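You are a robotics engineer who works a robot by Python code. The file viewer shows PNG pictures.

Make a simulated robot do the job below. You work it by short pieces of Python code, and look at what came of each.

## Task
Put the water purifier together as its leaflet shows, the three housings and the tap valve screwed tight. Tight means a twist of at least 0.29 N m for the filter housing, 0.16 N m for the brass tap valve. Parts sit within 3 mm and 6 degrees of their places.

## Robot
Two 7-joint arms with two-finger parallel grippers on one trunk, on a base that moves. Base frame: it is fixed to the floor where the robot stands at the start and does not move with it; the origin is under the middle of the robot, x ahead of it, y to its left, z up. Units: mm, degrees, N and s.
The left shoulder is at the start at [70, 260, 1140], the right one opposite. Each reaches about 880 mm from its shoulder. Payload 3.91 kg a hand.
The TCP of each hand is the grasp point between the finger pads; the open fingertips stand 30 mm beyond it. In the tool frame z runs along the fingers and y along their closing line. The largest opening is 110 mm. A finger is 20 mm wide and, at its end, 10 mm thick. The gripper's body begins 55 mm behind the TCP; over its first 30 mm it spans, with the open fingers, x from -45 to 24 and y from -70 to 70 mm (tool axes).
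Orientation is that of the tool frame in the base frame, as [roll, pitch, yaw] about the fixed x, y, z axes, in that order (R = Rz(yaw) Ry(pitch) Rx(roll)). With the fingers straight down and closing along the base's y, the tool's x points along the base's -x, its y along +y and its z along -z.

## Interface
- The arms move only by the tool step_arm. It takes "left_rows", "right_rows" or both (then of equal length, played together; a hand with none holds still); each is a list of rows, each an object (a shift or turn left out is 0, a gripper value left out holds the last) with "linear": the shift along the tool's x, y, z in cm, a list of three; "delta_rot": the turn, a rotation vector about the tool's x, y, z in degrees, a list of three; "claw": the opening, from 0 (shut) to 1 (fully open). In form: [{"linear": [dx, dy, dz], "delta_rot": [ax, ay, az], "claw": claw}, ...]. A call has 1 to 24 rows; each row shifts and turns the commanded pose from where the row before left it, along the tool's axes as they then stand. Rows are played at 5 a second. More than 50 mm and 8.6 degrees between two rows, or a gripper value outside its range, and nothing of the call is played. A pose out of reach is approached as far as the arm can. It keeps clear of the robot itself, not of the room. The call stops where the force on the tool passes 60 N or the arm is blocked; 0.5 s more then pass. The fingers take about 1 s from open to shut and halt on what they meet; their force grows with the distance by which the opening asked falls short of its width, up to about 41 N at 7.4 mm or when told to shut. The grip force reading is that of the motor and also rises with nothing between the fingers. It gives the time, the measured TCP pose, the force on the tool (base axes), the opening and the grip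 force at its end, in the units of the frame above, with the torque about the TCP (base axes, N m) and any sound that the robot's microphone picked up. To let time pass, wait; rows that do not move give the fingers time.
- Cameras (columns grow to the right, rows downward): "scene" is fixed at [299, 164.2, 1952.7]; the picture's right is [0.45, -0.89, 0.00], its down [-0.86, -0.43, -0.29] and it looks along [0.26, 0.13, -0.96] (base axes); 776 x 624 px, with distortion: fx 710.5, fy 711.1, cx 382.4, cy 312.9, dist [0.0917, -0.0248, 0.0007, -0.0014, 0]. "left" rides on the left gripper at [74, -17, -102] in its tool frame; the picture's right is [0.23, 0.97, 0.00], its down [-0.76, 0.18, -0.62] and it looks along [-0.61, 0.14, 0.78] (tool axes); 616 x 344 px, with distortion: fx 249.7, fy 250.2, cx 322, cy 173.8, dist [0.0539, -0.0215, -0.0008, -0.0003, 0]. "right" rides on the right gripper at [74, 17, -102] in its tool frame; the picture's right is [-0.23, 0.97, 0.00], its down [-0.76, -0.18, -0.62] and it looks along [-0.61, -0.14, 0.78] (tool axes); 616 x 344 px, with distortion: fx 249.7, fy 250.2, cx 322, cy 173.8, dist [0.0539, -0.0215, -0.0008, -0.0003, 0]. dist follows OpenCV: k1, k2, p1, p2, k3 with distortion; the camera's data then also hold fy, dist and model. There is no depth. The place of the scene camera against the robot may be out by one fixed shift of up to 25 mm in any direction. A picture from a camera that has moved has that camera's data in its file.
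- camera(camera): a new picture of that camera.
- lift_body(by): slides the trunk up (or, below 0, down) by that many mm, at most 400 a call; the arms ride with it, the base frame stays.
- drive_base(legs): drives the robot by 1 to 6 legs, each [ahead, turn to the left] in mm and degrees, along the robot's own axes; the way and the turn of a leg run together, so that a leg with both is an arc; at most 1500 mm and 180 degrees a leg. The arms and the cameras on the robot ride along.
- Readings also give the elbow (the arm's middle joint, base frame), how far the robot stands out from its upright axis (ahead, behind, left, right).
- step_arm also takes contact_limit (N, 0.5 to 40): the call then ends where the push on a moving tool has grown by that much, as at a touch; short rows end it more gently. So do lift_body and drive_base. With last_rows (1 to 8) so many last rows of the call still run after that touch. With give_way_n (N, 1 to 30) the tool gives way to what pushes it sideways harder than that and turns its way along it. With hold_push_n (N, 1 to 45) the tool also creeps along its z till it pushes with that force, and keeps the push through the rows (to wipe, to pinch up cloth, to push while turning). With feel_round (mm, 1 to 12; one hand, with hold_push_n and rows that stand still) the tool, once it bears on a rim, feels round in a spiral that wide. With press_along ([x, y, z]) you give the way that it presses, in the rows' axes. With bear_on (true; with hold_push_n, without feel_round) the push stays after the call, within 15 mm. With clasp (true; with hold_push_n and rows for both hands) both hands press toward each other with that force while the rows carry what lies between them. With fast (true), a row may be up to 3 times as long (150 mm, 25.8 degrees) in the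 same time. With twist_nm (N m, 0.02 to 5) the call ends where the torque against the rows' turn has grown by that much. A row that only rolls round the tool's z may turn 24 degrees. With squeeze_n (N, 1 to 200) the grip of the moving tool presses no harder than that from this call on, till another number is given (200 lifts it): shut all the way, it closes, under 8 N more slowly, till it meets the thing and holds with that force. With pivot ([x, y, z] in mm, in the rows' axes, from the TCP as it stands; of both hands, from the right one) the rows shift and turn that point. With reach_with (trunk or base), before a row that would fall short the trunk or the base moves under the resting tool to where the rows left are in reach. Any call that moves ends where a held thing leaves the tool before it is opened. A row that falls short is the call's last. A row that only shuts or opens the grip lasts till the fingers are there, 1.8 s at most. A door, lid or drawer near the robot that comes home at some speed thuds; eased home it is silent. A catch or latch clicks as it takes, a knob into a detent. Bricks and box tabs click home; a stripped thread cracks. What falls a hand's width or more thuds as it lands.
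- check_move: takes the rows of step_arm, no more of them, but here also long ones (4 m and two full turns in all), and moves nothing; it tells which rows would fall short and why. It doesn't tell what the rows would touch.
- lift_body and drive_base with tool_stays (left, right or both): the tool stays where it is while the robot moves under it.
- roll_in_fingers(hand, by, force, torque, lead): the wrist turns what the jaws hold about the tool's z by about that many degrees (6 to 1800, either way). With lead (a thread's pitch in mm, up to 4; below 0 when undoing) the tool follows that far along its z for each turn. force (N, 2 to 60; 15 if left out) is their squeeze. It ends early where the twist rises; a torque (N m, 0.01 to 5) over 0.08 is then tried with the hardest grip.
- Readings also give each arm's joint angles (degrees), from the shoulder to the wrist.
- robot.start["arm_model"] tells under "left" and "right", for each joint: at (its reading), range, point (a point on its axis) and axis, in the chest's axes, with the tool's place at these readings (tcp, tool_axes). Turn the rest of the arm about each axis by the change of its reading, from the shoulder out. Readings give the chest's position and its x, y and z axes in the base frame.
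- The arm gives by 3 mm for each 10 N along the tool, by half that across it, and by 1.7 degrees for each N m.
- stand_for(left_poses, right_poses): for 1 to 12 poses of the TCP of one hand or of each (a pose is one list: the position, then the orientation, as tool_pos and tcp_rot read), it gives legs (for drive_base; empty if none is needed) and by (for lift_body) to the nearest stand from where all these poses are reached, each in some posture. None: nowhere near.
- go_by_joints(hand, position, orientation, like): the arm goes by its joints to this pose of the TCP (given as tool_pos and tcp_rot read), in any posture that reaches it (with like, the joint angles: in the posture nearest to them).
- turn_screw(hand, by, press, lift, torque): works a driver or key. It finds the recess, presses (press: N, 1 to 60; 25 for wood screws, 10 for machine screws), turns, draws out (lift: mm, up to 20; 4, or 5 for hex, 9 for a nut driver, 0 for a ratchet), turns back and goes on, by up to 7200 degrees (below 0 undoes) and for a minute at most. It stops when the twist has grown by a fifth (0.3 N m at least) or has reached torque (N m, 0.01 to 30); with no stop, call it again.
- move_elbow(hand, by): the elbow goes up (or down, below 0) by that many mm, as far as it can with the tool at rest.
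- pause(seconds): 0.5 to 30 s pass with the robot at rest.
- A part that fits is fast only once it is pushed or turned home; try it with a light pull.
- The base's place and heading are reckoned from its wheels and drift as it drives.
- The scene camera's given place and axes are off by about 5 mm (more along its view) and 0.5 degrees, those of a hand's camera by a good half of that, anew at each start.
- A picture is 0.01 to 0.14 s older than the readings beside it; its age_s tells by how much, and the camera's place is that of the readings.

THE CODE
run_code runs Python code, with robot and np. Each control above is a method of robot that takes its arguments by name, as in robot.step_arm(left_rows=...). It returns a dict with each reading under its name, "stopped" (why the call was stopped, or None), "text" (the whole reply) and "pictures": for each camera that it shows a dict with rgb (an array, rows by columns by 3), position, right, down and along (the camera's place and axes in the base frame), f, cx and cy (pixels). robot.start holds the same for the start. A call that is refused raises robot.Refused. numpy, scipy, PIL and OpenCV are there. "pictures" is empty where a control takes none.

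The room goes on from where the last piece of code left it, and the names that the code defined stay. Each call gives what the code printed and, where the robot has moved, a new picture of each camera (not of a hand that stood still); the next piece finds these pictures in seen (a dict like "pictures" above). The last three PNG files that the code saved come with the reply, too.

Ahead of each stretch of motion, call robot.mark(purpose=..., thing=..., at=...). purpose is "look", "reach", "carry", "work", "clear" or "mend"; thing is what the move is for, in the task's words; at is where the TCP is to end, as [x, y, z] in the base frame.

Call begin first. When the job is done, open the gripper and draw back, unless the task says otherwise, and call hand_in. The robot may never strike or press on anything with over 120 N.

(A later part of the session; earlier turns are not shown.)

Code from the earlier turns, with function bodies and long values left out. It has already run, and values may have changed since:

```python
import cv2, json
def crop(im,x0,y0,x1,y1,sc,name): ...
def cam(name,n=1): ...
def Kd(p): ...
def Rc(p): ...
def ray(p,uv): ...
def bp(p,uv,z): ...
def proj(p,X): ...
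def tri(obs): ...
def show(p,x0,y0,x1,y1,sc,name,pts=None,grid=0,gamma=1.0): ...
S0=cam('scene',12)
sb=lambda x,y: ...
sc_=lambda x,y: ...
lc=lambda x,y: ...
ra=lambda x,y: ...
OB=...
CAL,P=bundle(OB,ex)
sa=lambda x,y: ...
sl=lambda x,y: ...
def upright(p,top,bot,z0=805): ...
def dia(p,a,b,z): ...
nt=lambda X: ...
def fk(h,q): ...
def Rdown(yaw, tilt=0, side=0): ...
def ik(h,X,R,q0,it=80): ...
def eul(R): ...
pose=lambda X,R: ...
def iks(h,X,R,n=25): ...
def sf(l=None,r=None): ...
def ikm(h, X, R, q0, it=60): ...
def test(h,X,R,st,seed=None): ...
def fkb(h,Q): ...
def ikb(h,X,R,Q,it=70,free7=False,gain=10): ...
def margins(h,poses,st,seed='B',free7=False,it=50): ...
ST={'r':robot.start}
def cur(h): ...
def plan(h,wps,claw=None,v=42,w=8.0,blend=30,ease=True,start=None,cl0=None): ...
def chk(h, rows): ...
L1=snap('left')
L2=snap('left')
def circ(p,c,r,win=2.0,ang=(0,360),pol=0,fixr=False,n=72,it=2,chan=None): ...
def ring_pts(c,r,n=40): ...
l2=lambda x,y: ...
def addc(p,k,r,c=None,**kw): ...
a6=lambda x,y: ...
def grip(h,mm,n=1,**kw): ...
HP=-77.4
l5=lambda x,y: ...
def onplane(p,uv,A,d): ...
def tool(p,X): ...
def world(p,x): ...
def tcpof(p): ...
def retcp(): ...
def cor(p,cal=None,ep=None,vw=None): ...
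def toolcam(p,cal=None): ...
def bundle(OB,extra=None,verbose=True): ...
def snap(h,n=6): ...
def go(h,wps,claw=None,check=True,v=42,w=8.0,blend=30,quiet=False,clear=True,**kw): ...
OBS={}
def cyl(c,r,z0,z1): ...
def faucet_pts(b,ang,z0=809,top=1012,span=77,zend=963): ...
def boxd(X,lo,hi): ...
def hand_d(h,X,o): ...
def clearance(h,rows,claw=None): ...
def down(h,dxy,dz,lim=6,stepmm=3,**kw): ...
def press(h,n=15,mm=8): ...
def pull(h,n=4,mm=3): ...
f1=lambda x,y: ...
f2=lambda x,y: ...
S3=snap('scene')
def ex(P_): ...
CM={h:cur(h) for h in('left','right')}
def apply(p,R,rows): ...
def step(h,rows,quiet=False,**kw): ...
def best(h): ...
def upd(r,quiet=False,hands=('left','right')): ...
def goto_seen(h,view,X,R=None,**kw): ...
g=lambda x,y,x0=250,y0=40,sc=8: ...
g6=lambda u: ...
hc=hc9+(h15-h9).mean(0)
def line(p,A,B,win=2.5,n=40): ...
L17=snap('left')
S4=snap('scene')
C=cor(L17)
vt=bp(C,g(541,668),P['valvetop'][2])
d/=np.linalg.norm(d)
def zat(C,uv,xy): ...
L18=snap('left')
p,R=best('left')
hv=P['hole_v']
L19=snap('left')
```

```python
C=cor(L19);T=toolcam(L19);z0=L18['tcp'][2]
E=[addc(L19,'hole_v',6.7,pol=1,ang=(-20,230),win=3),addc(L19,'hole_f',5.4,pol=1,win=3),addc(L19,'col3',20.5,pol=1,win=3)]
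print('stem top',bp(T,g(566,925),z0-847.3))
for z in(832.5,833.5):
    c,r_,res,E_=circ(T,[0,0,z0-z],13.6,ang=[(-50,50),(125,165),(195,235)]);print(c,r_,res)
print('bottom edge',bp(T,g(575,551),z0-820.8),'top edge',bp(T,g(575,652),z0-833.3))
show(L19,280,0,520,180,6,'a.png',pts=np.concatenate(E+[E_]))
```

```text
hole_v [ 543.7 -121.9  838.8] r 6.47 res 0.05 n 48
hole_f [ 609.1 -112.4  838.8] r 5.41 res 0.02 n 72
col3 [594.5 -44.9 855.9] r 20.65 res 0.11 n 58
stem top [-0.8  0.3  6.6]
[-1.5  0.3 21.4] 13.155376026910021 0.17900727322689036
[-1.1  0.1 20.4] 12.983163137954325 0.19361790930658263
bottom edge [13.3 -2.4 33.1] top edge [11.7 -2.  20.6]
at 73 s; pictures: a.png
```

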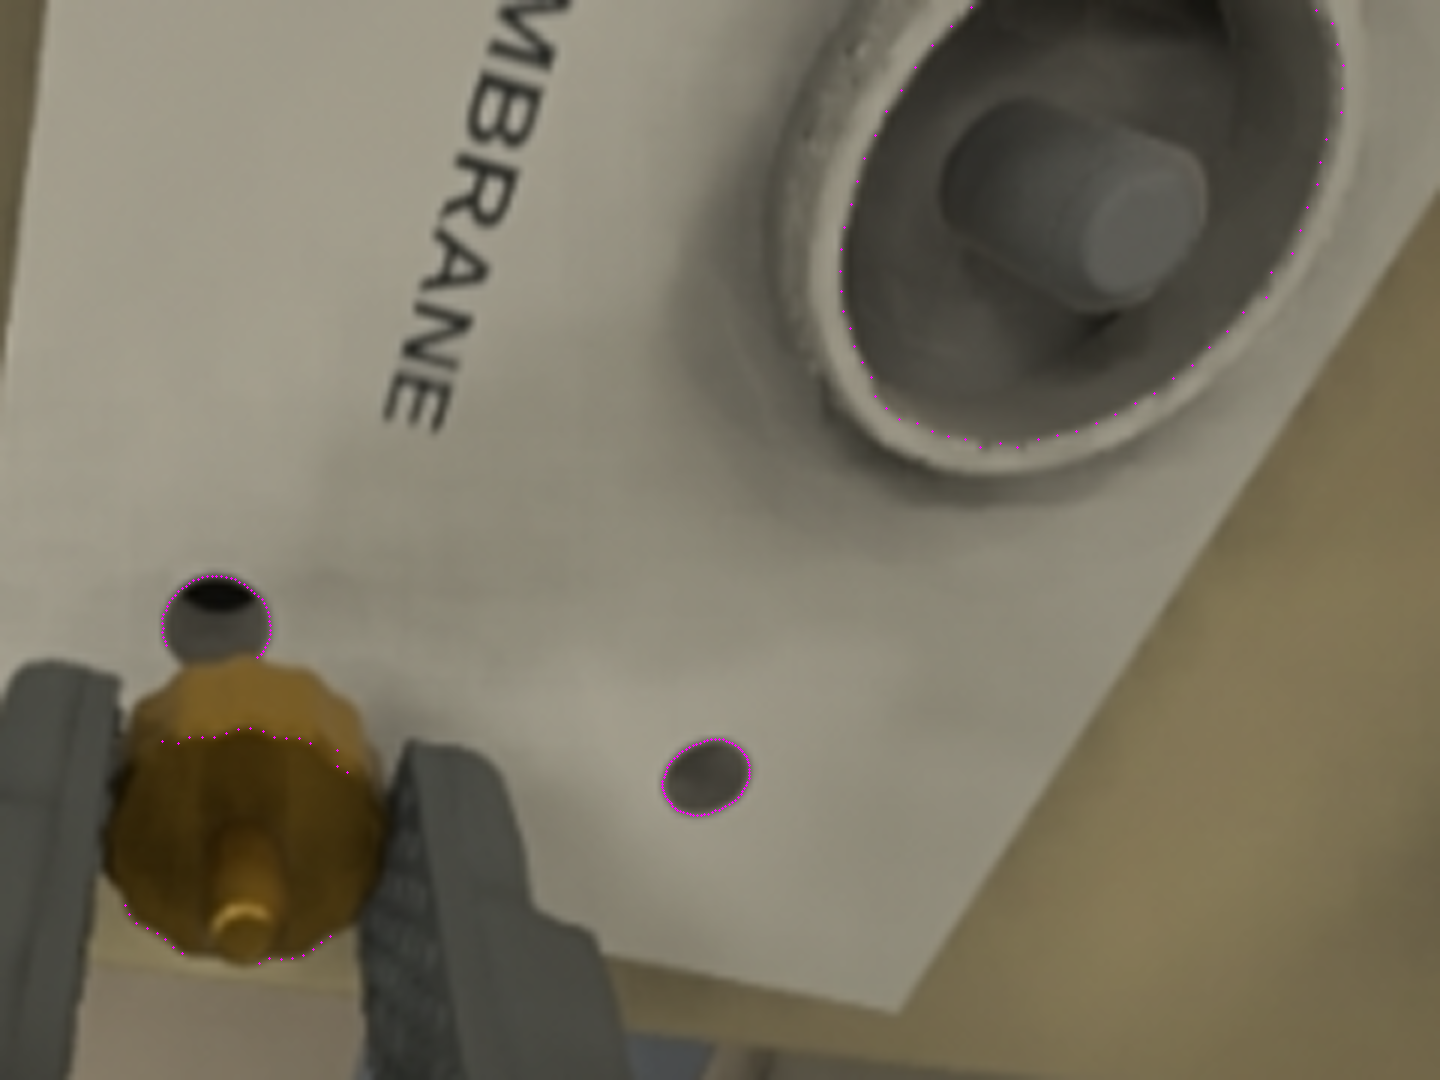

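```python
hole=np.array([543.7,-121.9,838.8]);tip=world(L19,[-.9,.1,47]);print(hole-tip)
robot.mark(purpose='work',thing='brass tap valve',at=[543.7,-121.9,873])
r=down('left',(hole-tip)[:2],40,lim=5)
L20=snap('left');C=cor(L20);print(L20['tcp'])
hf,r_,res,E=circ(C,P['hole_f'],5.4,pol=1,win=3);print(hf,r_,res);print('hole now',hole+hf-[609.1,-112.4,838.8],'tip',world(L20,[-.9,.1,47]))
```

```text
[ -3.6  -0.7 -23.1]
t 76.3 stopped: stopped in row 12 (left hand): the force on the tool changed by as much as was asked; the commanded pose now lies on the row's line, as far along as the tool got
  left [541.3, -123.4, 882.6] [-180.0, 0.0, 103.0] F [0.7, -0.6, -0.3] M [0.0, -0.01, 0.01] open 27.0 gf 23.6 q [80, -1, -111, 64, -67, -1, 97]
[ 541.6 -123.7  882.9]
[ 608.8 -112.7  838.8] 5.37036690552137 0.016207124239204784
hole now [ 543.4 -122.2  838.8] tip [ 541.9 -124.6  835.9]
at 76 s; pictures: scene, left
```

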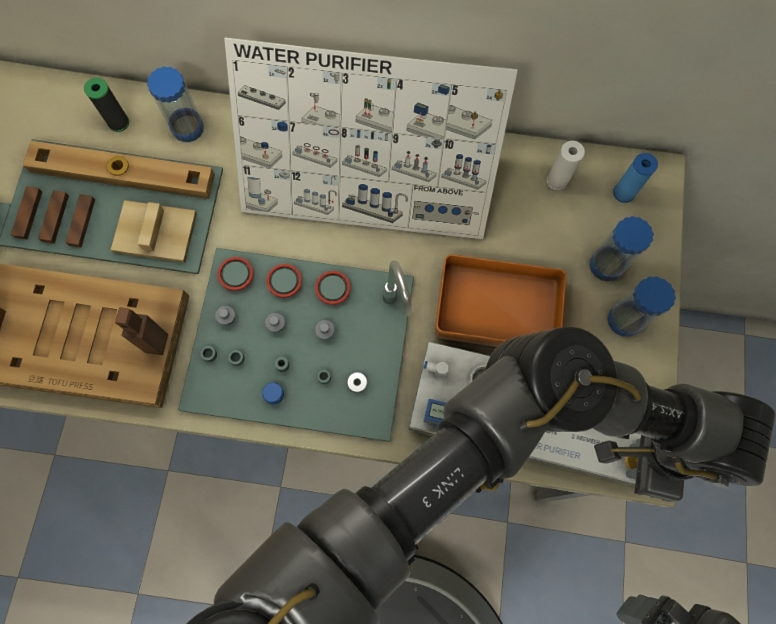

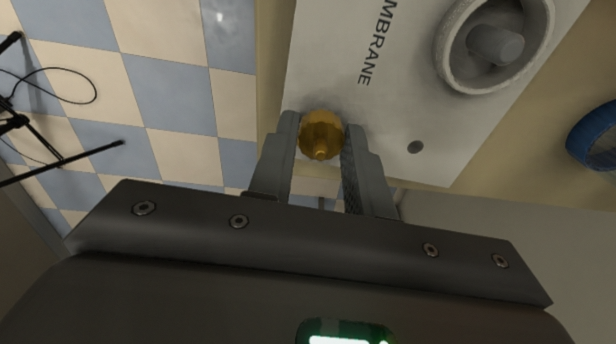

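```python
p,R=best('left')
step('left',[{'linear':(R.T@np.array([1.4,2.2,.5])/10).tolist()},{}],quiet=True)
r=step('left',[{}]*3,hold_push_n=8,feel_round=3)
L21=snap('left');C=cor(L21);print(L21['tcp'])
hf,r_,res,E=circ(C,P['hole_f'],5.4,pol=1,win=3);print('hole now',hole+hf-[609.1,-112.4,838.8],'tip',world(L21,[-.9,.1,44]))
show(L21,250,40,440,180,7,'a.png',grid=10)
```

```text
t 88.1 stopped: stopped in row 3 (left hand): it sank and bears again, or is held from two sides; the commanded pose is now the measured one
  left [542.1, -122.7, 877.9] [-180.0, 0.3, 103.0] F [-0.3, -1.1, -2.4] M [-0.04, 0.04, -0.03] open 27.0 gf 23.9 q [79, 0, -110, 63, -67, -2, 95]
  > the left tool went since the first touch: [-0.3, -1.1, -5.5]
[ 542.8 -122.7  877.8]
hole now [ 542.5 -122.9  838.8] tip [ 543.1 -123.7  833.9]
at 88 s; pictures: scene, left, a.png
```

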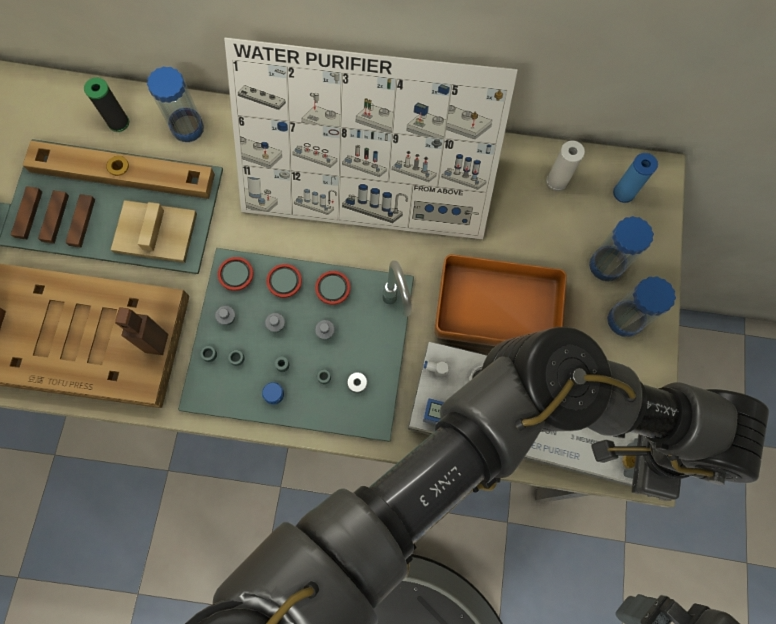

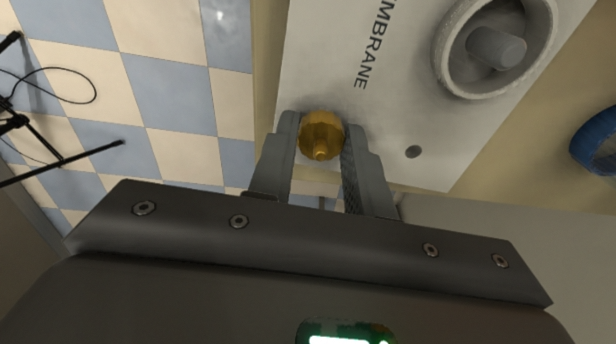

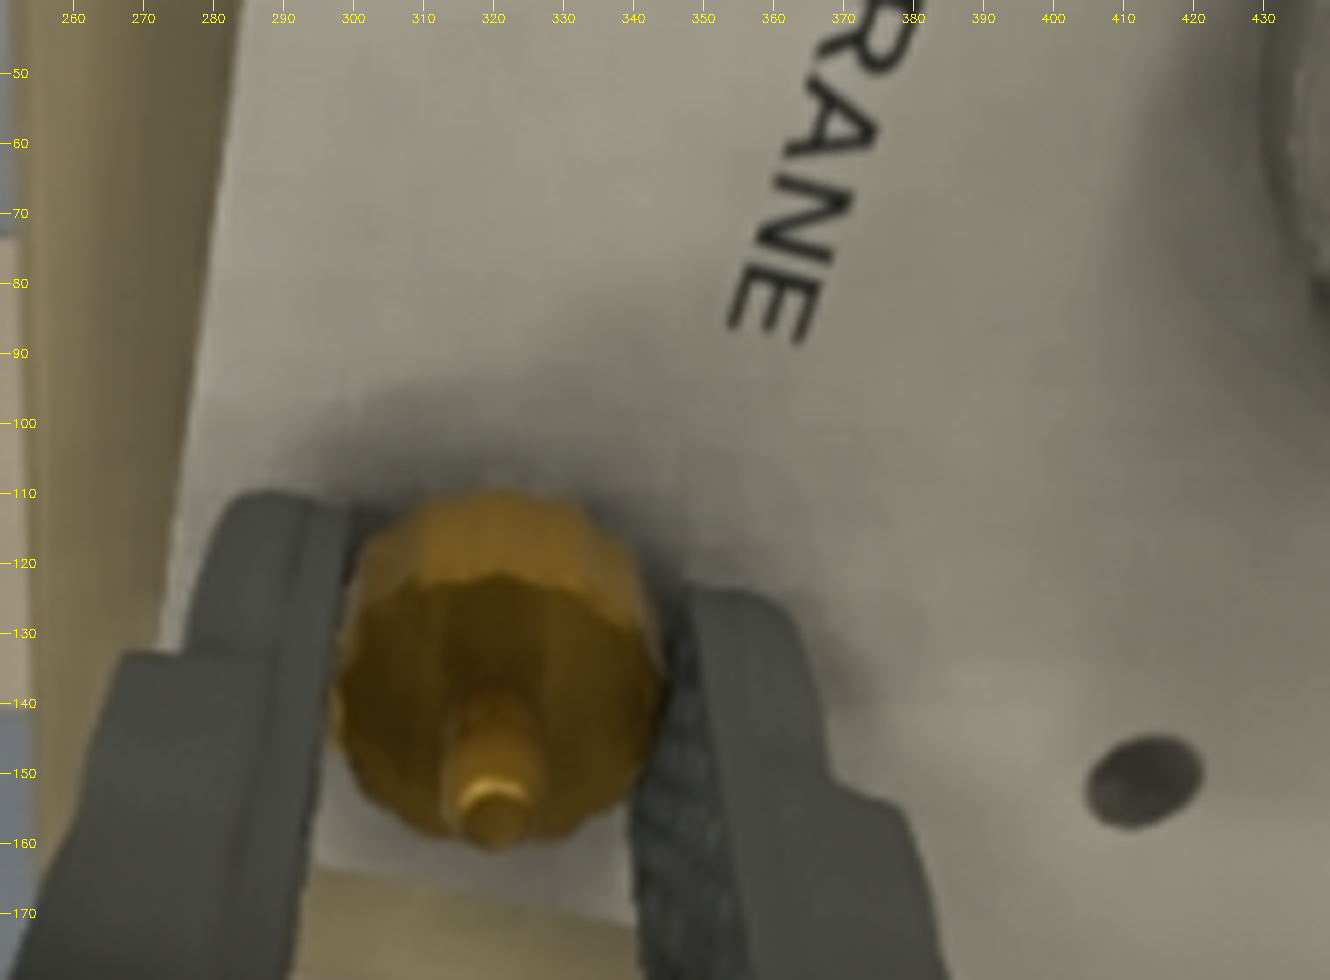

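```python
rows=[{'delta_rot':[0,0,10]}]+[{'delta_rot':[0,0,20]}]*11+[{'delta_rot':[0,0,10]}]
print(chk('left',rows))
r=step('left',rows,hold_push_n=3,twist_nm=0.12,pivot=[-1.0,0,0])
L22=snap('left');print(L22['tcp'])
```

```text
every row is in reach
t 91.1 stopped: no
  left [542.4, -121.8, 876.8] [179.9, 0.0, -137.3] F [0.8, 3.4, -0.3] M [0.23, 0.06, 0.02] open 27.0 gf 24.0 q [93, -11, -148, 72, -33, 18, -119]
[ 541.7 -122.6  876.8]
at 91 s; pictures: scene, left
```

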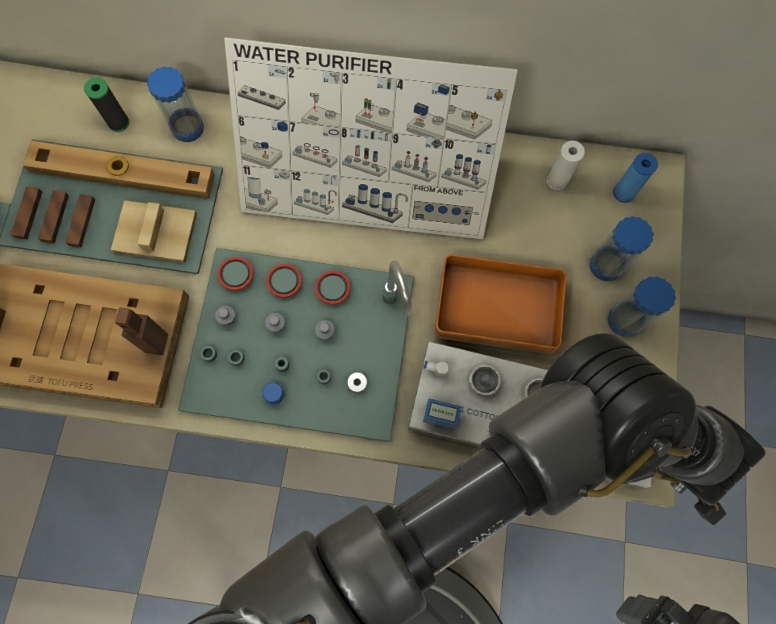

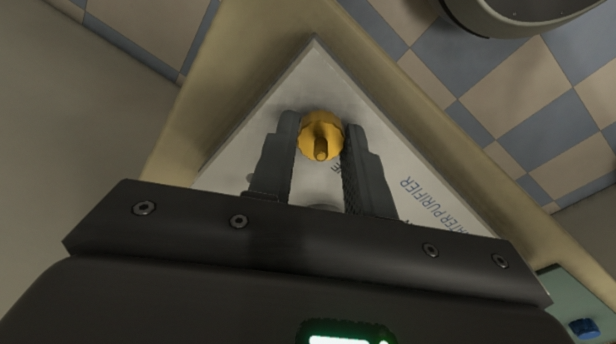

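```python
r=robot.roll_in_fingers(hand='left',by=1100,force=15,torque=0.22,lead=1.5);upd(r,hands=('left',));CM['left']=cur('left')
```

```text
t 159.5 stopped: no
  left [543.4, -122.6, 870.9] [179.9, -0.8, -158.2] F [0.2, -0.7, -0.7] M [0.02, 0.01, 0.0] open 42.2 gf 0.1 q [86, -4, -130, 66, -51, 11, -154]
  > fingers rolled: 1100.0
  > strokes: 7
at 160 s; pictures: scene, left
```

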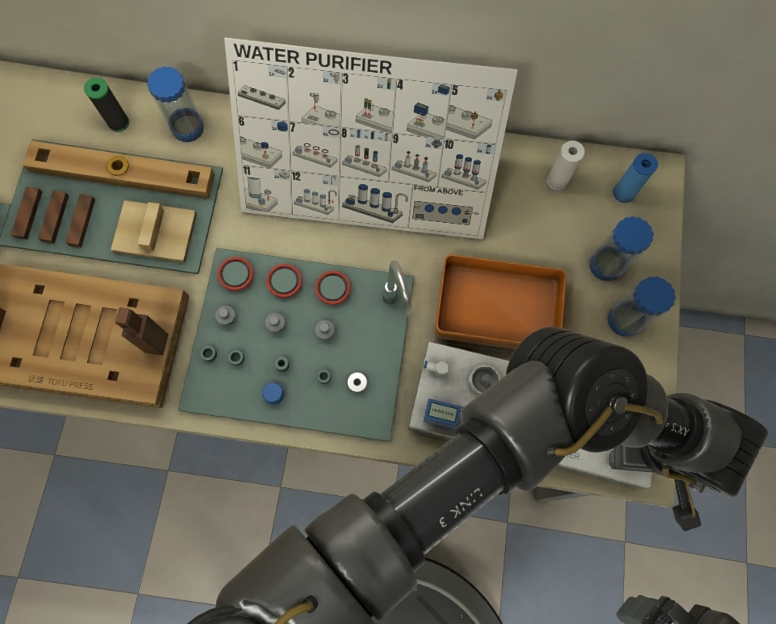

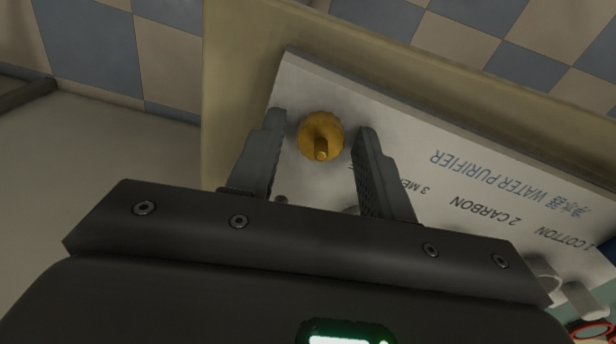

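```python
L23=snap('left');C=cor(L23);T=toolcam(L23);print(L23['tcp'])
show(np.concatenate([L21['rgb'][95:175,280:365],L22['rgb'][95:175,280:365],L23['rgb'][95:175,280:365]],1),0,0,255,80,6,'a.png',grid=10,gamma=.7)
show(L23,250,30,400,220,6,'b.png',grid=10,gamma=.8)
R2=snap('right');show(R2,330,70,450,170,9,'c.png',grid=10)
```

```text
[ 542.1 -122.5  871.1]
at 160 s; pictures: a.png, b.png, c.png
```

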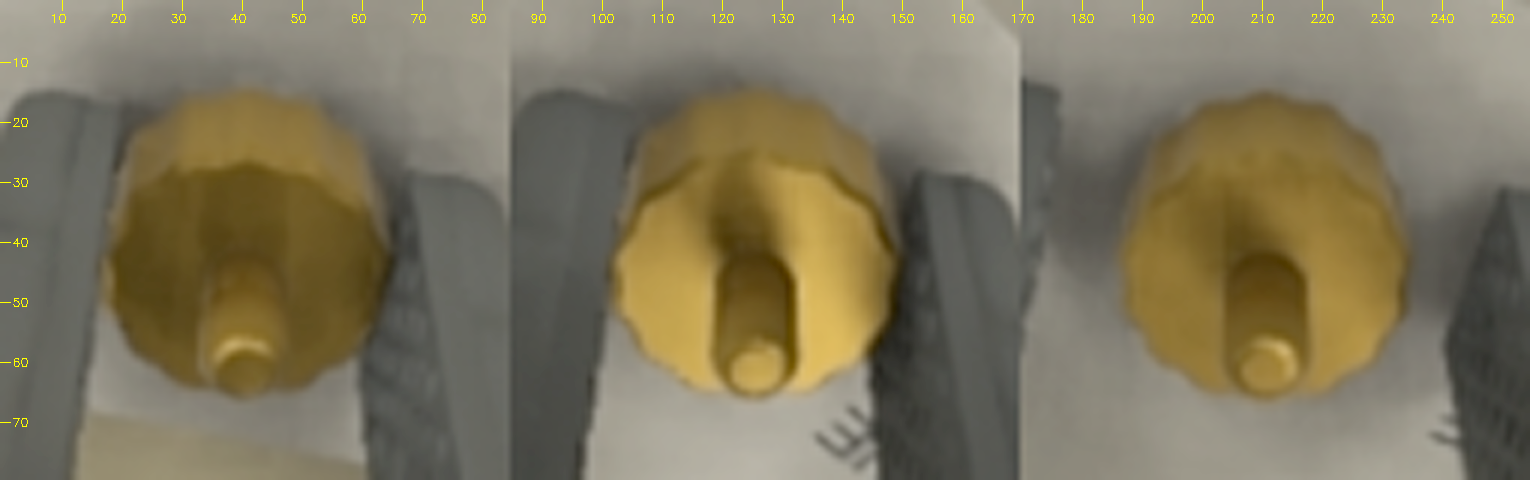

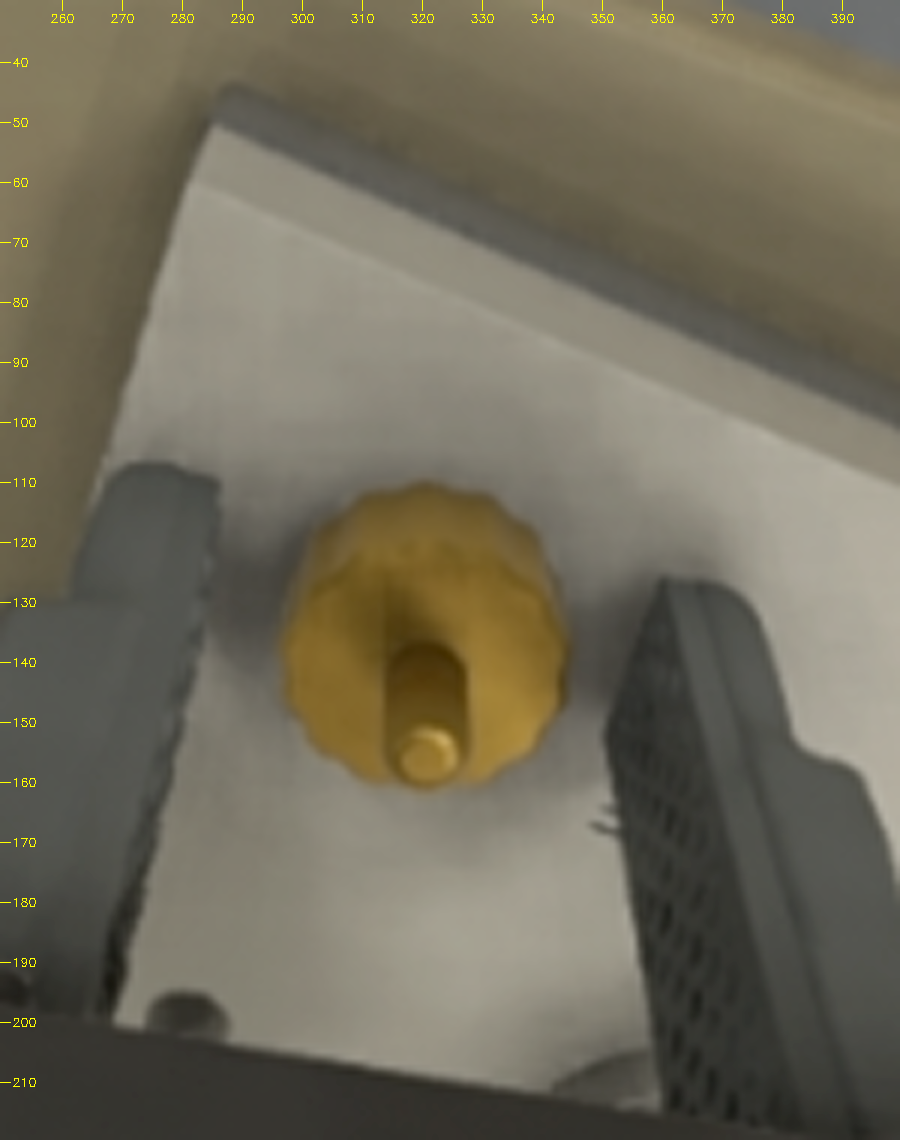

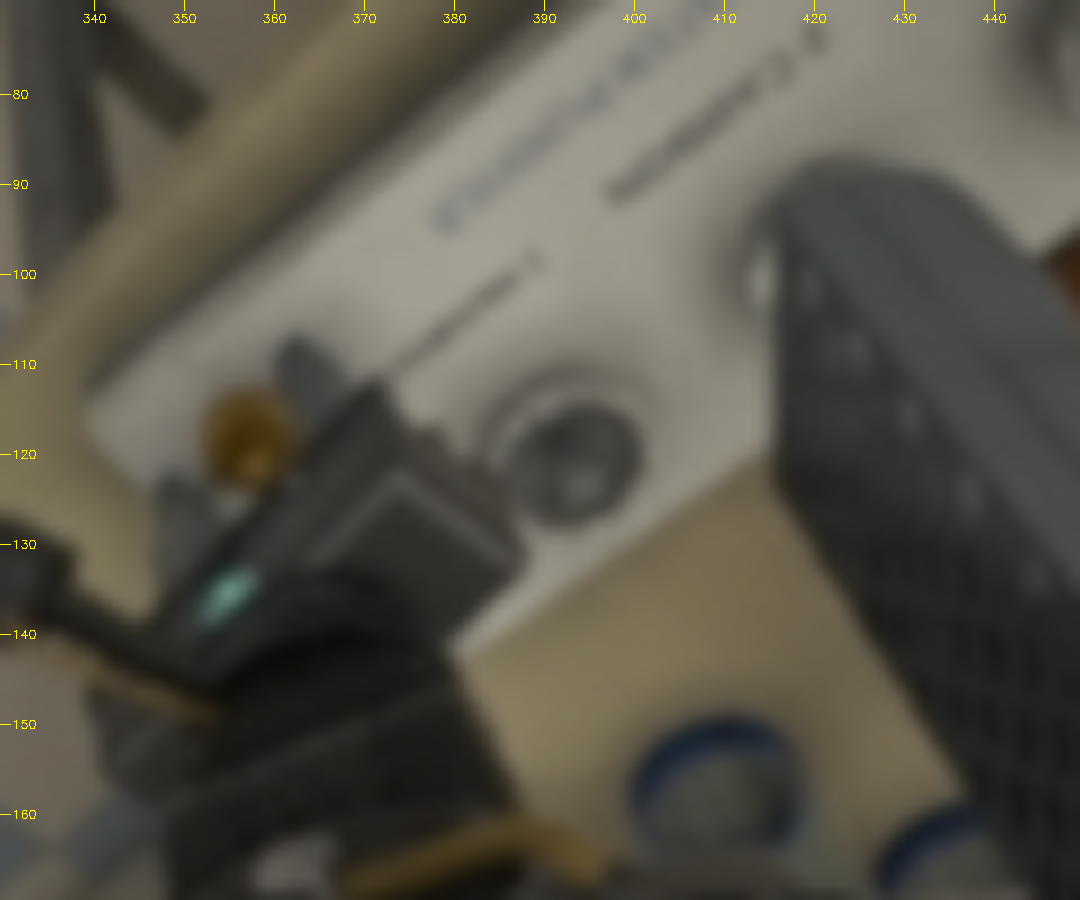

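```python
r=robot.roll_in_fingers(hand='left',by=360,force=15,torque=0.22,lead=1.2);upd(r,hands=('left',));CM['left']=cur('left')
```

```text
t 183.2 stopped: the twist at the wrist rose to the torque asked for
  left [542.7, -122.9, 870.9] [179.6, 0.2, -86.0] F [0.2, 0.8, -0.4] M [0.04, 0.0, 0.03] open 42.7 gf 0.4 q [78, -1, -112, 61, -66, 0, -94]
  > fingers rolled: 116.0
  > strokes: 3
  > stopped: the twist at the wrist rose to the torque asked for
at 183 s; pictures: scene, left
```

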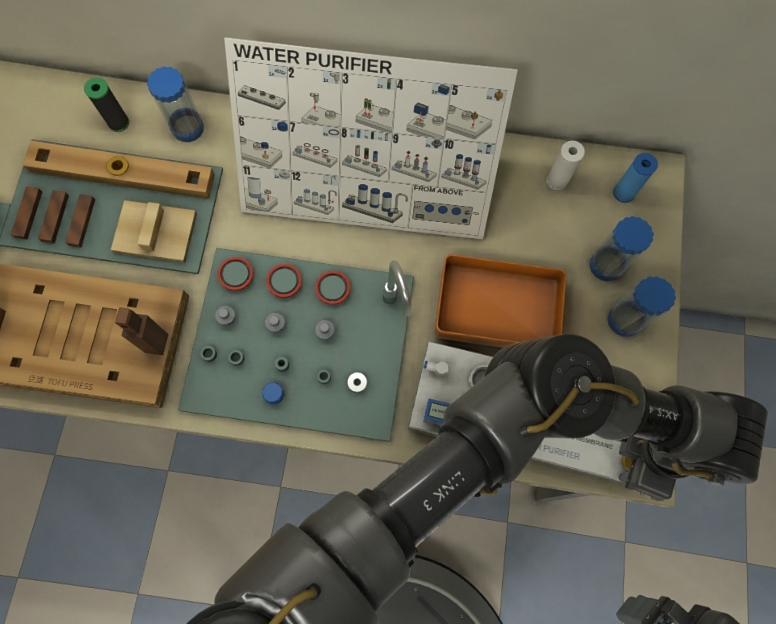

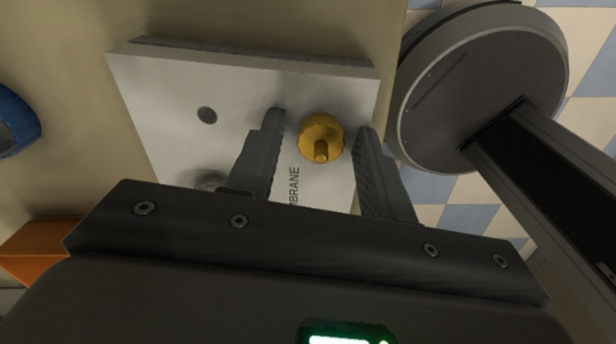

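```python
L24=snap('left');C=cor(L24);print(circ(C,P['hole_f'],5.4,pol=1,win=3)[:3],L24['tcp'])
def plan2(h,wps,claw=None,settle=0,**k): return plan(h,wps,claw,start=best(h),**k)+[{}]*settle
def go(h,wps,claw=None,check=True,v=42,w=8.0,blend=30,quiet=False,clear=True,settle=0,dry=False,**kw):
    rows=plan2(h,wps,claw,settle,v=v,w=w,blend=blend)
    if check:
        t=chk(h,rows)
        if dry: print(len(rows),t)
        elif not t.startswith('every row'): raise RuntimeError(t)
    if clear:
        d=clearance(h,rows,claw);print('clearance',d)
        if not dry and d and min(d.values())<(8 if clear is True else clear): raise RuntimeError('too near')
    if dry: return
    return step(h,rows,quiet=quiet,**kw)
p,R=best('left');k=P['knob']
robot.mark(purpose='reach',thing='tap knob',at=[k[0],k[1],842])
go('left',[(p+[0,0,50],None),([430,180,925],Rdown(-210)),([k[0],k[1],915],Rdown(-165)),([k[0],k[1],875],None)],blend=28,claw=48)
L25=snap('left');print(L25['tcp'])
r=upd(robot.pause(seconds=0.6),hands=('left',))
L25b=snap('left');print(L25b['tcp'])
a=cv2.cvtColor(L25['rgb'][0:110,200:450],cv2.COLOR_RGB2GRAY).astype(np.float32);b=cv2.cvtColor(L25b['rgb'][0:110,200:450],cv2.COLOR_RGB2GRAY).astype(np.float32);print(cv2.phaseCorrelate(a,b))
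show(L25b,250,40,400,180,8,'a.png',grid=10,pts=proj(cor(L25b),ring_pts(k,16)))
```

```text
(array([ 607. , -114.1,  838.8]), np.float64(5.448599576149042), np.float64(0.0070963566734754124)) [ 542.1 -123.8  870.2]
clearance {'mon': 20}
t 187.2 stopped: no
  left [395.7, 417.1, 874.4] [-180.0, 0.2, 15.0] F [0.3, 0.1, 0.5] M [-0.01, -0.03, -0.02] open 47.9 gf 0.0 q [71, 86, -117, 117, -48, -20, -34]
   landed off [-2.6  1.9 -0.6] [-0.1  0.2 -0. ]
[396.1 416.1 874.7]
t 187.8 stopped: no
  left [395.8, 417.0, 874.5] [-180.0, 0.2, 15.0] F [0.4, 0.1, 0.6] M [0.01, -0.02, 0.02] open 47.9 gf 0.1 q [71, 86, -117, 118, -48, -20, -34]
[396.2 416.1 874.7]
((0.062182386802874134, -0.4402373586545991), 0.9657204936981201)
at 188 s; pictures: scene, left, a.png
```

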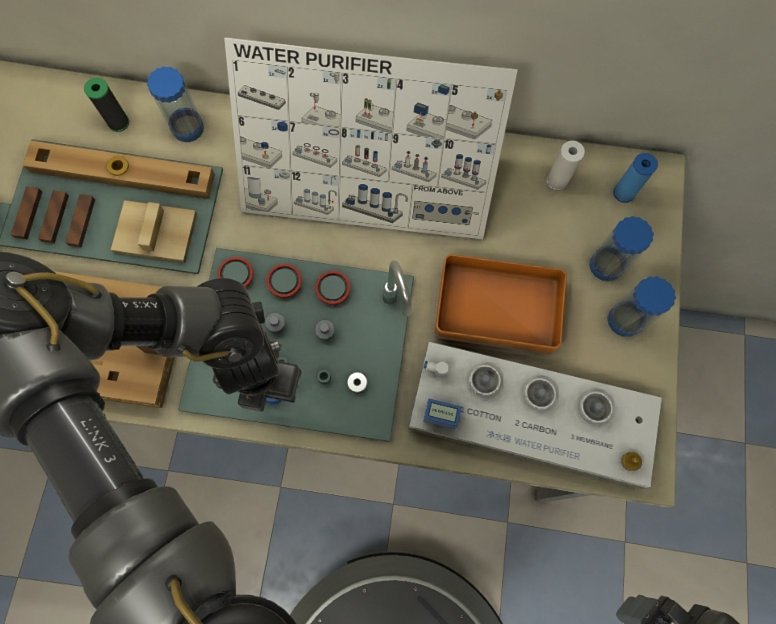

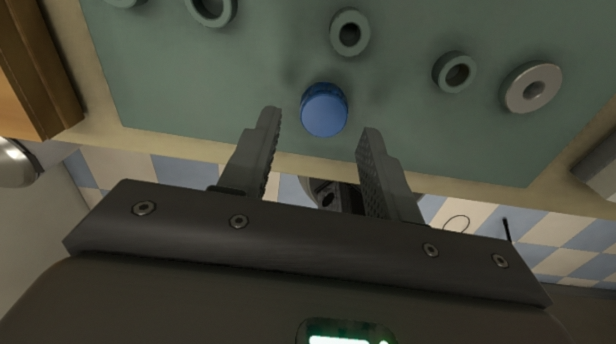

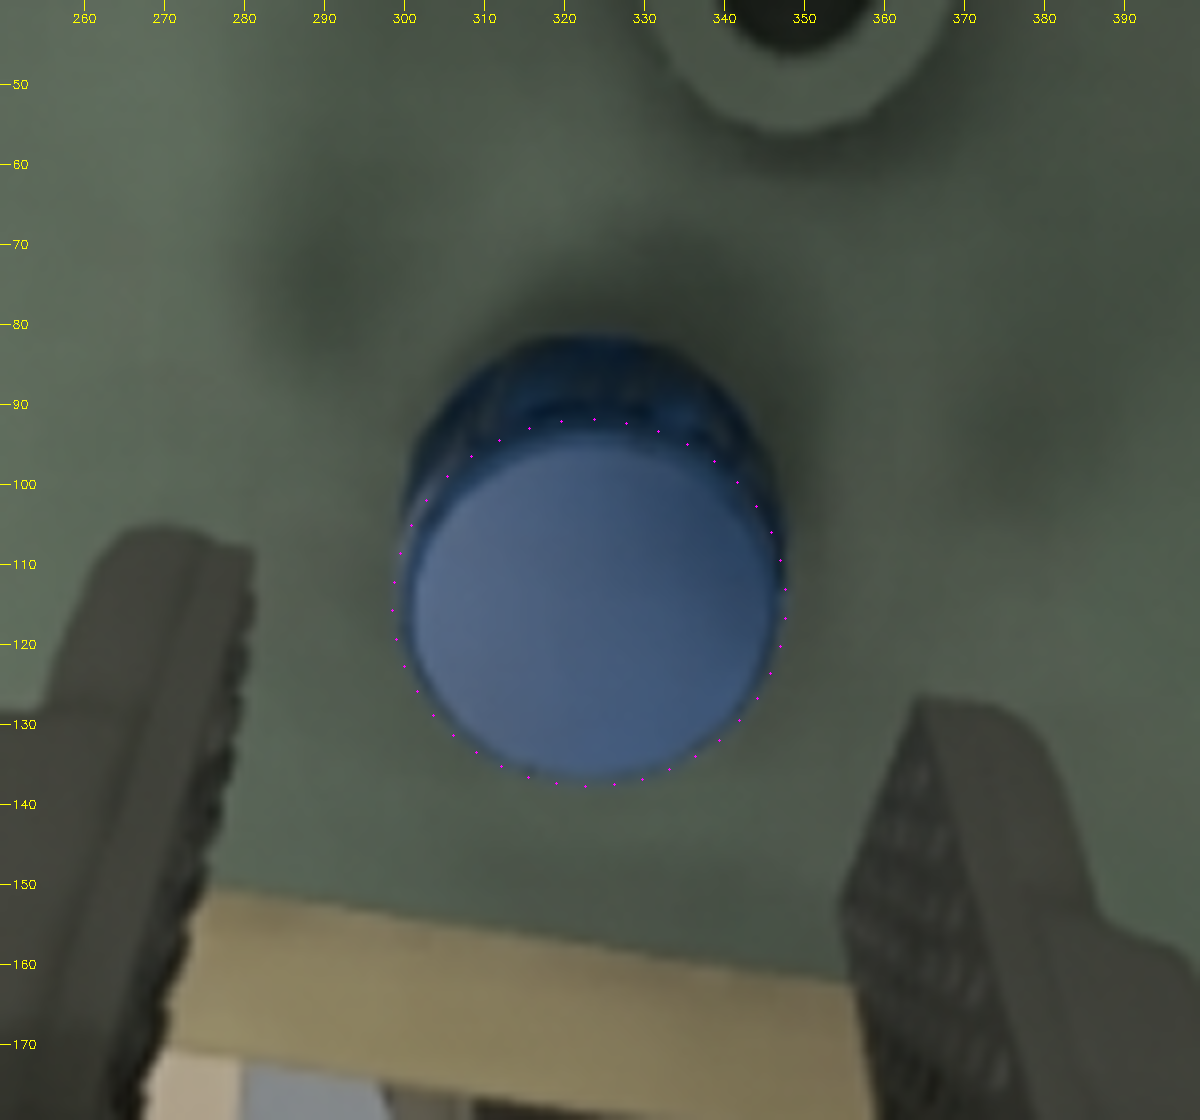

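```python
C=cor(L25b);kc,r_,res,E=circ(C,P['knob'],14.6,win=1.2,pol=-1);print(kc,r_,res)
goto_seen('left',L25b,[kc[0],kc[1],843],Rdown(-165),v=25)
grip('left',0,squeeze_n=25)
L26=snap('left');print(L26['tcp'])
assert 28<ST['r']['left_opening']<34
p,R=best('left');hv=np.array([542.3,-123,838.8])
robot.mark(purpose='carry',thing='tap knob',at=[hv[0],hv[1],888])
go('left',[(p+[0,0,85],None),([450,200,940],Rdown(-125)),([hv[0],hv[1],945],Rdown(HP)),([hv[0],hv[1],925],None)],blend=20)
L27=snap('left');print(L27['tcp'])
show(L27,250,40,440,180,7,'a.png',grid=10)
```

```text
[397.9 414.9 827.2] 14.377923516639685 0.07289510315782444
clearance {}
t 188.8 stopped: no
  left [399.4, 416.1, 842.6] [-180.0, 0.3, 15.0] F [-1.3, -0.1, -0.2] M [-0.03, 0.0, -0.01] open 47.9 gf 0.0 q [66, 82, -118, 113, -42, -21, -35]
   landed off [ 0.3  1.4 -0.5] [-0.1  0.3 -0. ]
t 190.0 stopped: no
  left [396.4, 414.9, 842.8] [-180.0, 0.2, 15.0] F [-0.9, -0.6, 0.4] M [0.01, 0.0, -0.01] open 31.9 gf 22.8 q [66, 82, -118, 113, -42, -21, -35]
[396.7 414.6 843.3]
clearance {'mon': 35}
t 193.9 stopped: no
  left [542.0, -123.3, 921.5] [179.8, 0.1, 102.7] F [-0.3, 0.1, -0.8] M [-0.01, 0.01, 0.01] open 31.9 gf 22.4 q [84, 1, -110, 69, -69, 1, 100]
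   landed off [-0.3 -0.3 -3.5] [-0.1 -0.2  0.1]
[ 542.4 -123.4  921.8]
at 194 s; pictures: scene, left, a.png
```

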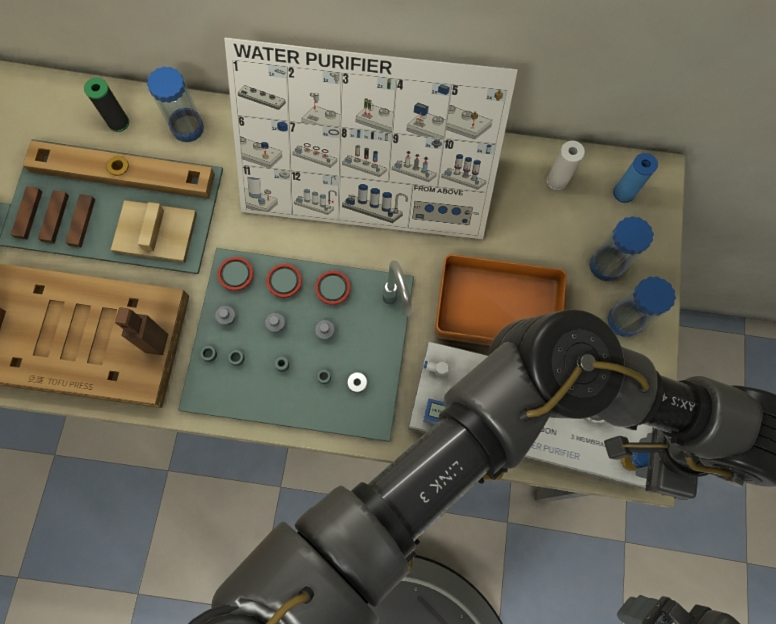

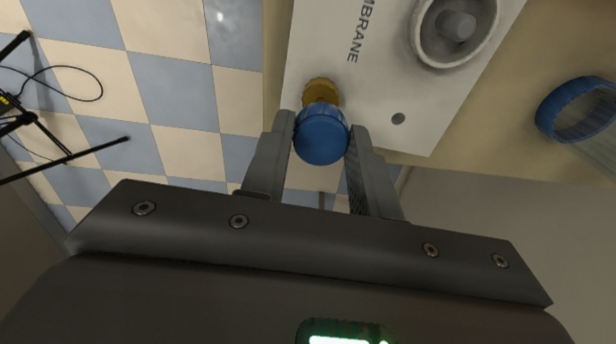

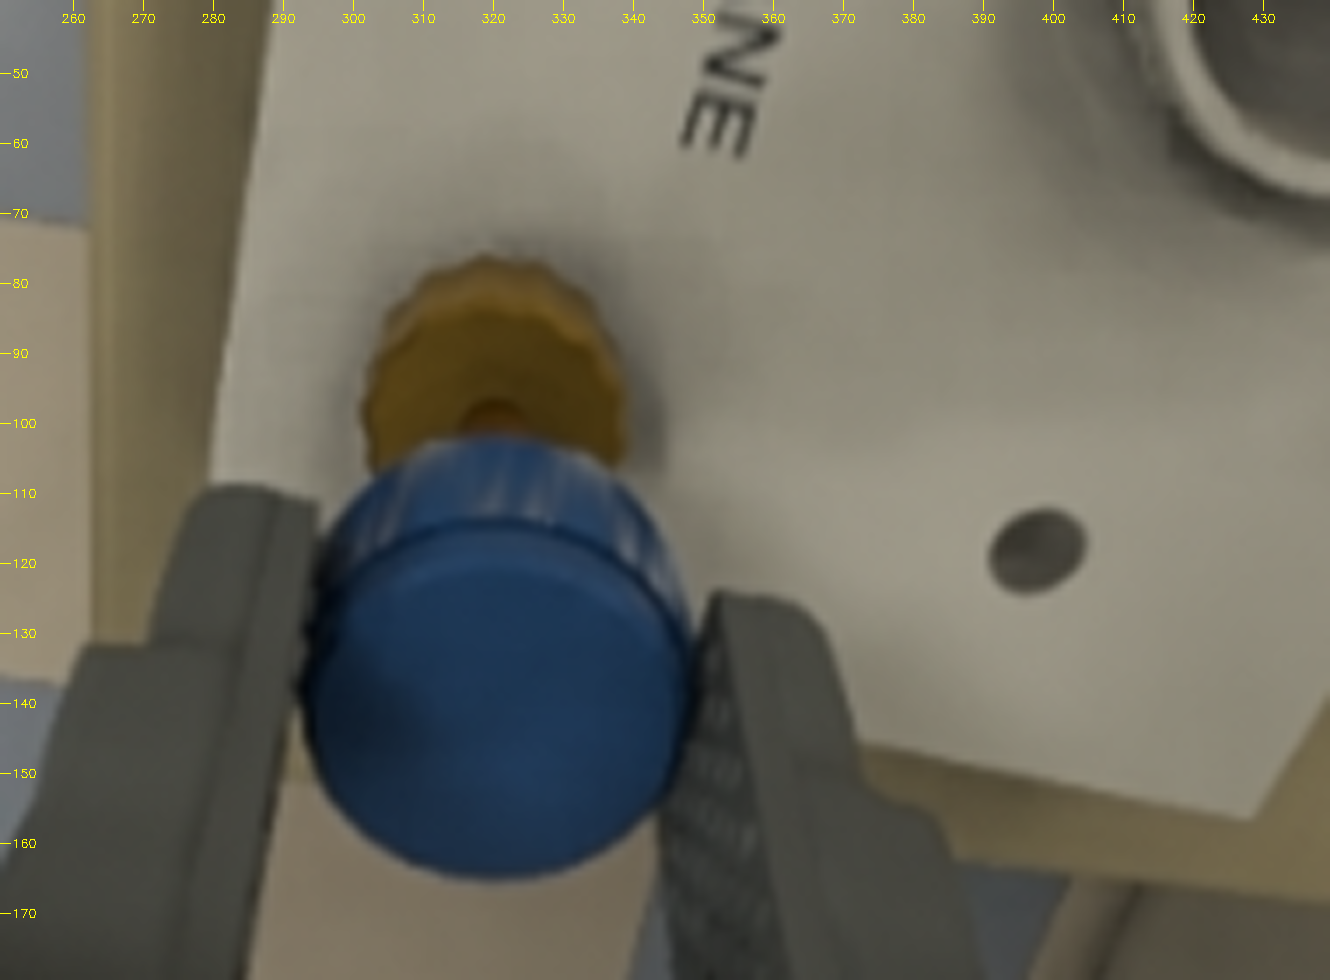

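```python
C=cor(L27);T=toolcam(L27);g7=lambda u:g(*u,250,40,7)
for zt in(15,16,17):
    c,r_,res,E=circ(T,[-1,0,zt],14.4,win=1.5,ang=[(130,230)],fixr=True);print(c,res,'near bottom edge',bp(T,g7((500,435)),zt+20.3))
hf,r_,res,_=circ(C,P['hole_f'],5.4,pol=1,win=3);print('hf',hf,r_,'-> hole',hf+[543.7-609.1,-121.9+112.4,0])
vd,r_,res,E=circ(C,[542.5,-123,851.5],13.3,win=2.5,ang=[(0,45),(160,205)]);print(vd,r_,res)
print('valve foot near edge',bp(C,g7((487,255)),838.8),'stem foot near edge',bp(C,g7((495,399)),851.5),'disc top near edge',bp(C,g7((492,309)),851.5))
print(world(L27,[-1,0,36]))
```

```text
[ 0.4 -0.2 15. ] 0.0593650820082674 near bottom edge [16.2 -3.3 35.3]
[-0.3 -0.1 16. ] 0.08219922324702722 near bottom edge [15.8 -3.2 36.3]
[-1.1  0.  17. ] 0.103335612472506 near bottom edge [15.4 -3.2 37.3]
hf [ 606.4 -112.4  838.8] 5.360904246772778 -> hole [ 541.  -121.9  838.8]
[ 541.2 -122.   851.5] 13.602147823704703 0.26514821668675914
valve foot near edge [ 534.9 -109.8  838.8] stem foot near edge [ 540.  -118.5  851.5] disc top near edge [ 535.9 -110.5  851.5]
[ 542.8 -124.4  885.8]
at 194 s; pictures: none, as the robot has not moved
```

```python
d=np.array([541.1,-122.0])-world(L27,[-.1,-.1,36])[:2];print(d)
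robot.mark(purpose='work',thing='tap knob',at=[541,-122,888])
r=down('left',d,40,lim=7)
L28=snap('left');C=cor(L28);hf=circ(C,P['hole_f'],5.4,pol=1,win=3)[0];print(L28['tcp'],'left over',hf[:2]+[541.1-606.4,-122+112.4]-world(L28,[-.1,-.1,36])[:2])
```

```text
[-1.4  1.6]
t 197.3 stopped: stopped in row 15 (left hand): the force on the tool changed by as much as was asked; the commanded pose now lies on the row's line, as far along as the tool got
  left [541.4, -121.6, 889.3] [179.9, 0.0, 102.6] F [0.5, -1.2, -0.4] M [-0.02, 0.03, 0.06] open 31.7 gf 21.9 q [81, 0, -111, 66, -67, 0, 97]
  > heard: snap
[ 541.6 -122.1  889.2] left over [-0.2 -1. ]
at 197 s; pictures: scene, left
```

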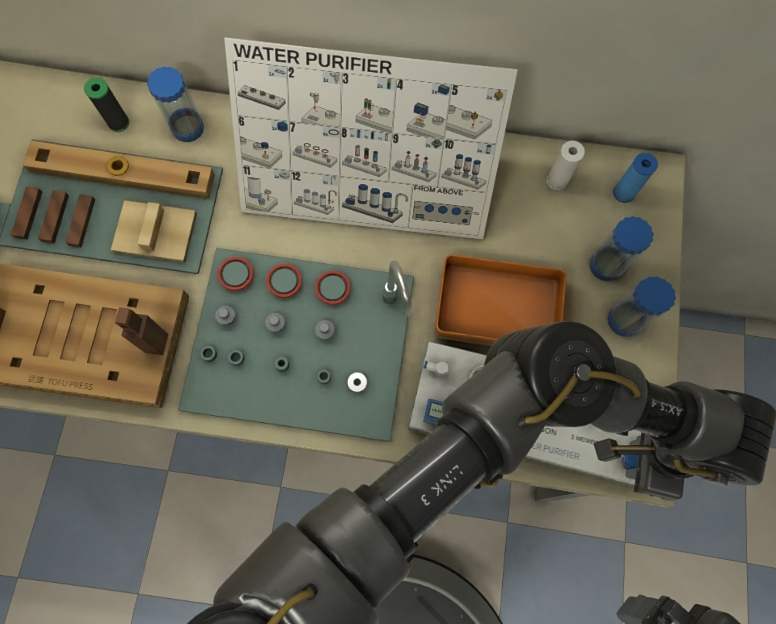

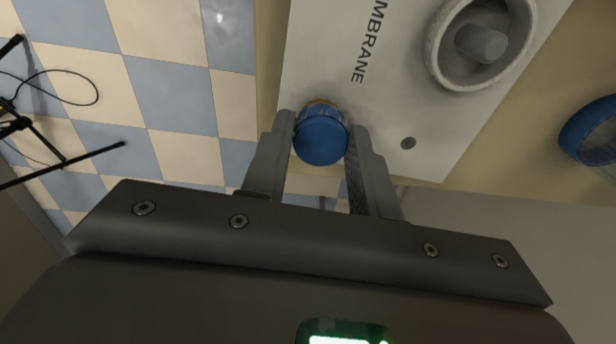

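```python
r=pull('left',3,3)
assert r['stopped'] and 'pop' not in r['text']
OBS['knob']=cyl([542,-123],16,840,874)
robot.mark(purpose='clear',thing='tap knob',at=[541,-122,925])
grip('left',76,quiet=True)
p,R=best('left');k=P['ring3']
robot.mark(purpose='reach',thing='seal ring',at=[k[0],k[1],844])
W=[(p+[0,0,38],None),([452,200,925],Rdown(-72)),([455,400,915],Rdown(-72)),([k[0],k[1]+15,905],Rdown(-60)),([k[0],k[1],872],None)]
go('left',W,blend=45,dry=True)
for y in(-100,-90,-80,-70,-60,-50,-40,-20,0): print(y,[int(hand_d('left',(OBS['faucet']-[k[0],k[1],z])@Rdown(y),76).min()) for z in(844,872,905)])
```

```text
t 198.4 stopped: stopped in row 3 (left hand): the force on the tool changed by as much as was asked; the commanded pose now lies on the row's line, as far along as the tool got
  left [541.5, -121.6, 889.3] [179.9, 0.0, 102.6] F [-0.5, 0.6, 0.4] M [0.0, -0.01, 0.08] open 31.7 gf 21.3 q [81, 0, -111, 66, -67, 0, 97]
19 every row is in reach
clearance {'knob': 21, 'mon': 21, 'elbow': 37, 'faucet': 23}
-100 [16, 20, 22]
-90 [22, 26, 28]
-80 [25, 30, 31]
-70 [26, 29, 31]
-60 [24, 26, 29]
-50 [18, 18, 23]
-40 [8, 8, 12]
-20 [0, 0, 3]
0 [14, 14, 14]
at 199 s; pictures: scene, left
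```

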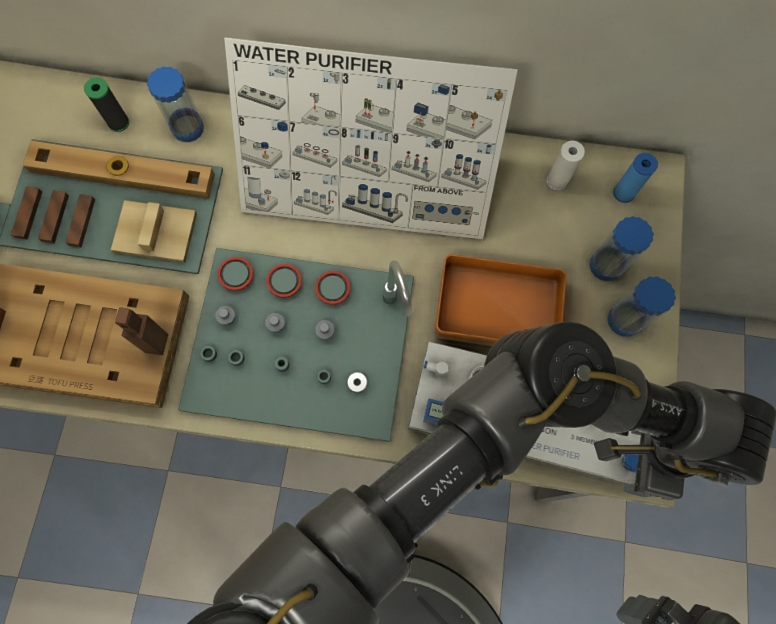

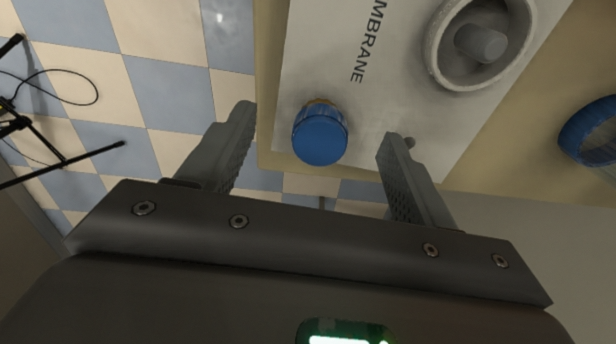

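```python
W=[(p+[0,0,38],None),([452,200,925],Rdown(-72)),([470,385,915],None),([k[0],k[1],905],None),([k[0],k[1],870],None)]
go('left',W,blend=45)
L29=snap('left');print(L29['tcp'])
show(L29,230,20,420,190,7,'a.png',grid=10,gamma=.8)
```

```text
clearance {'knob': 21, 'mon': 21, 'elbow': 36, 'faucet': 16}
t 203.2 stopped: no
  left [597.9, 410.6, 873.2] [179.9, 0.1, 108.0] F [0.0, 0.2, -0.6] M [0.02, -0.01, -0.02] open 75.4 gf 0.1 q [78, 64, -113, 79, -56, 1, 51]
   landed off [ 0.8 -0.4  3.2] [-0.1 -0.1  0. ]
[598.  410.4 873. ]
at 203 s; pictures: scene, left, a.png
```

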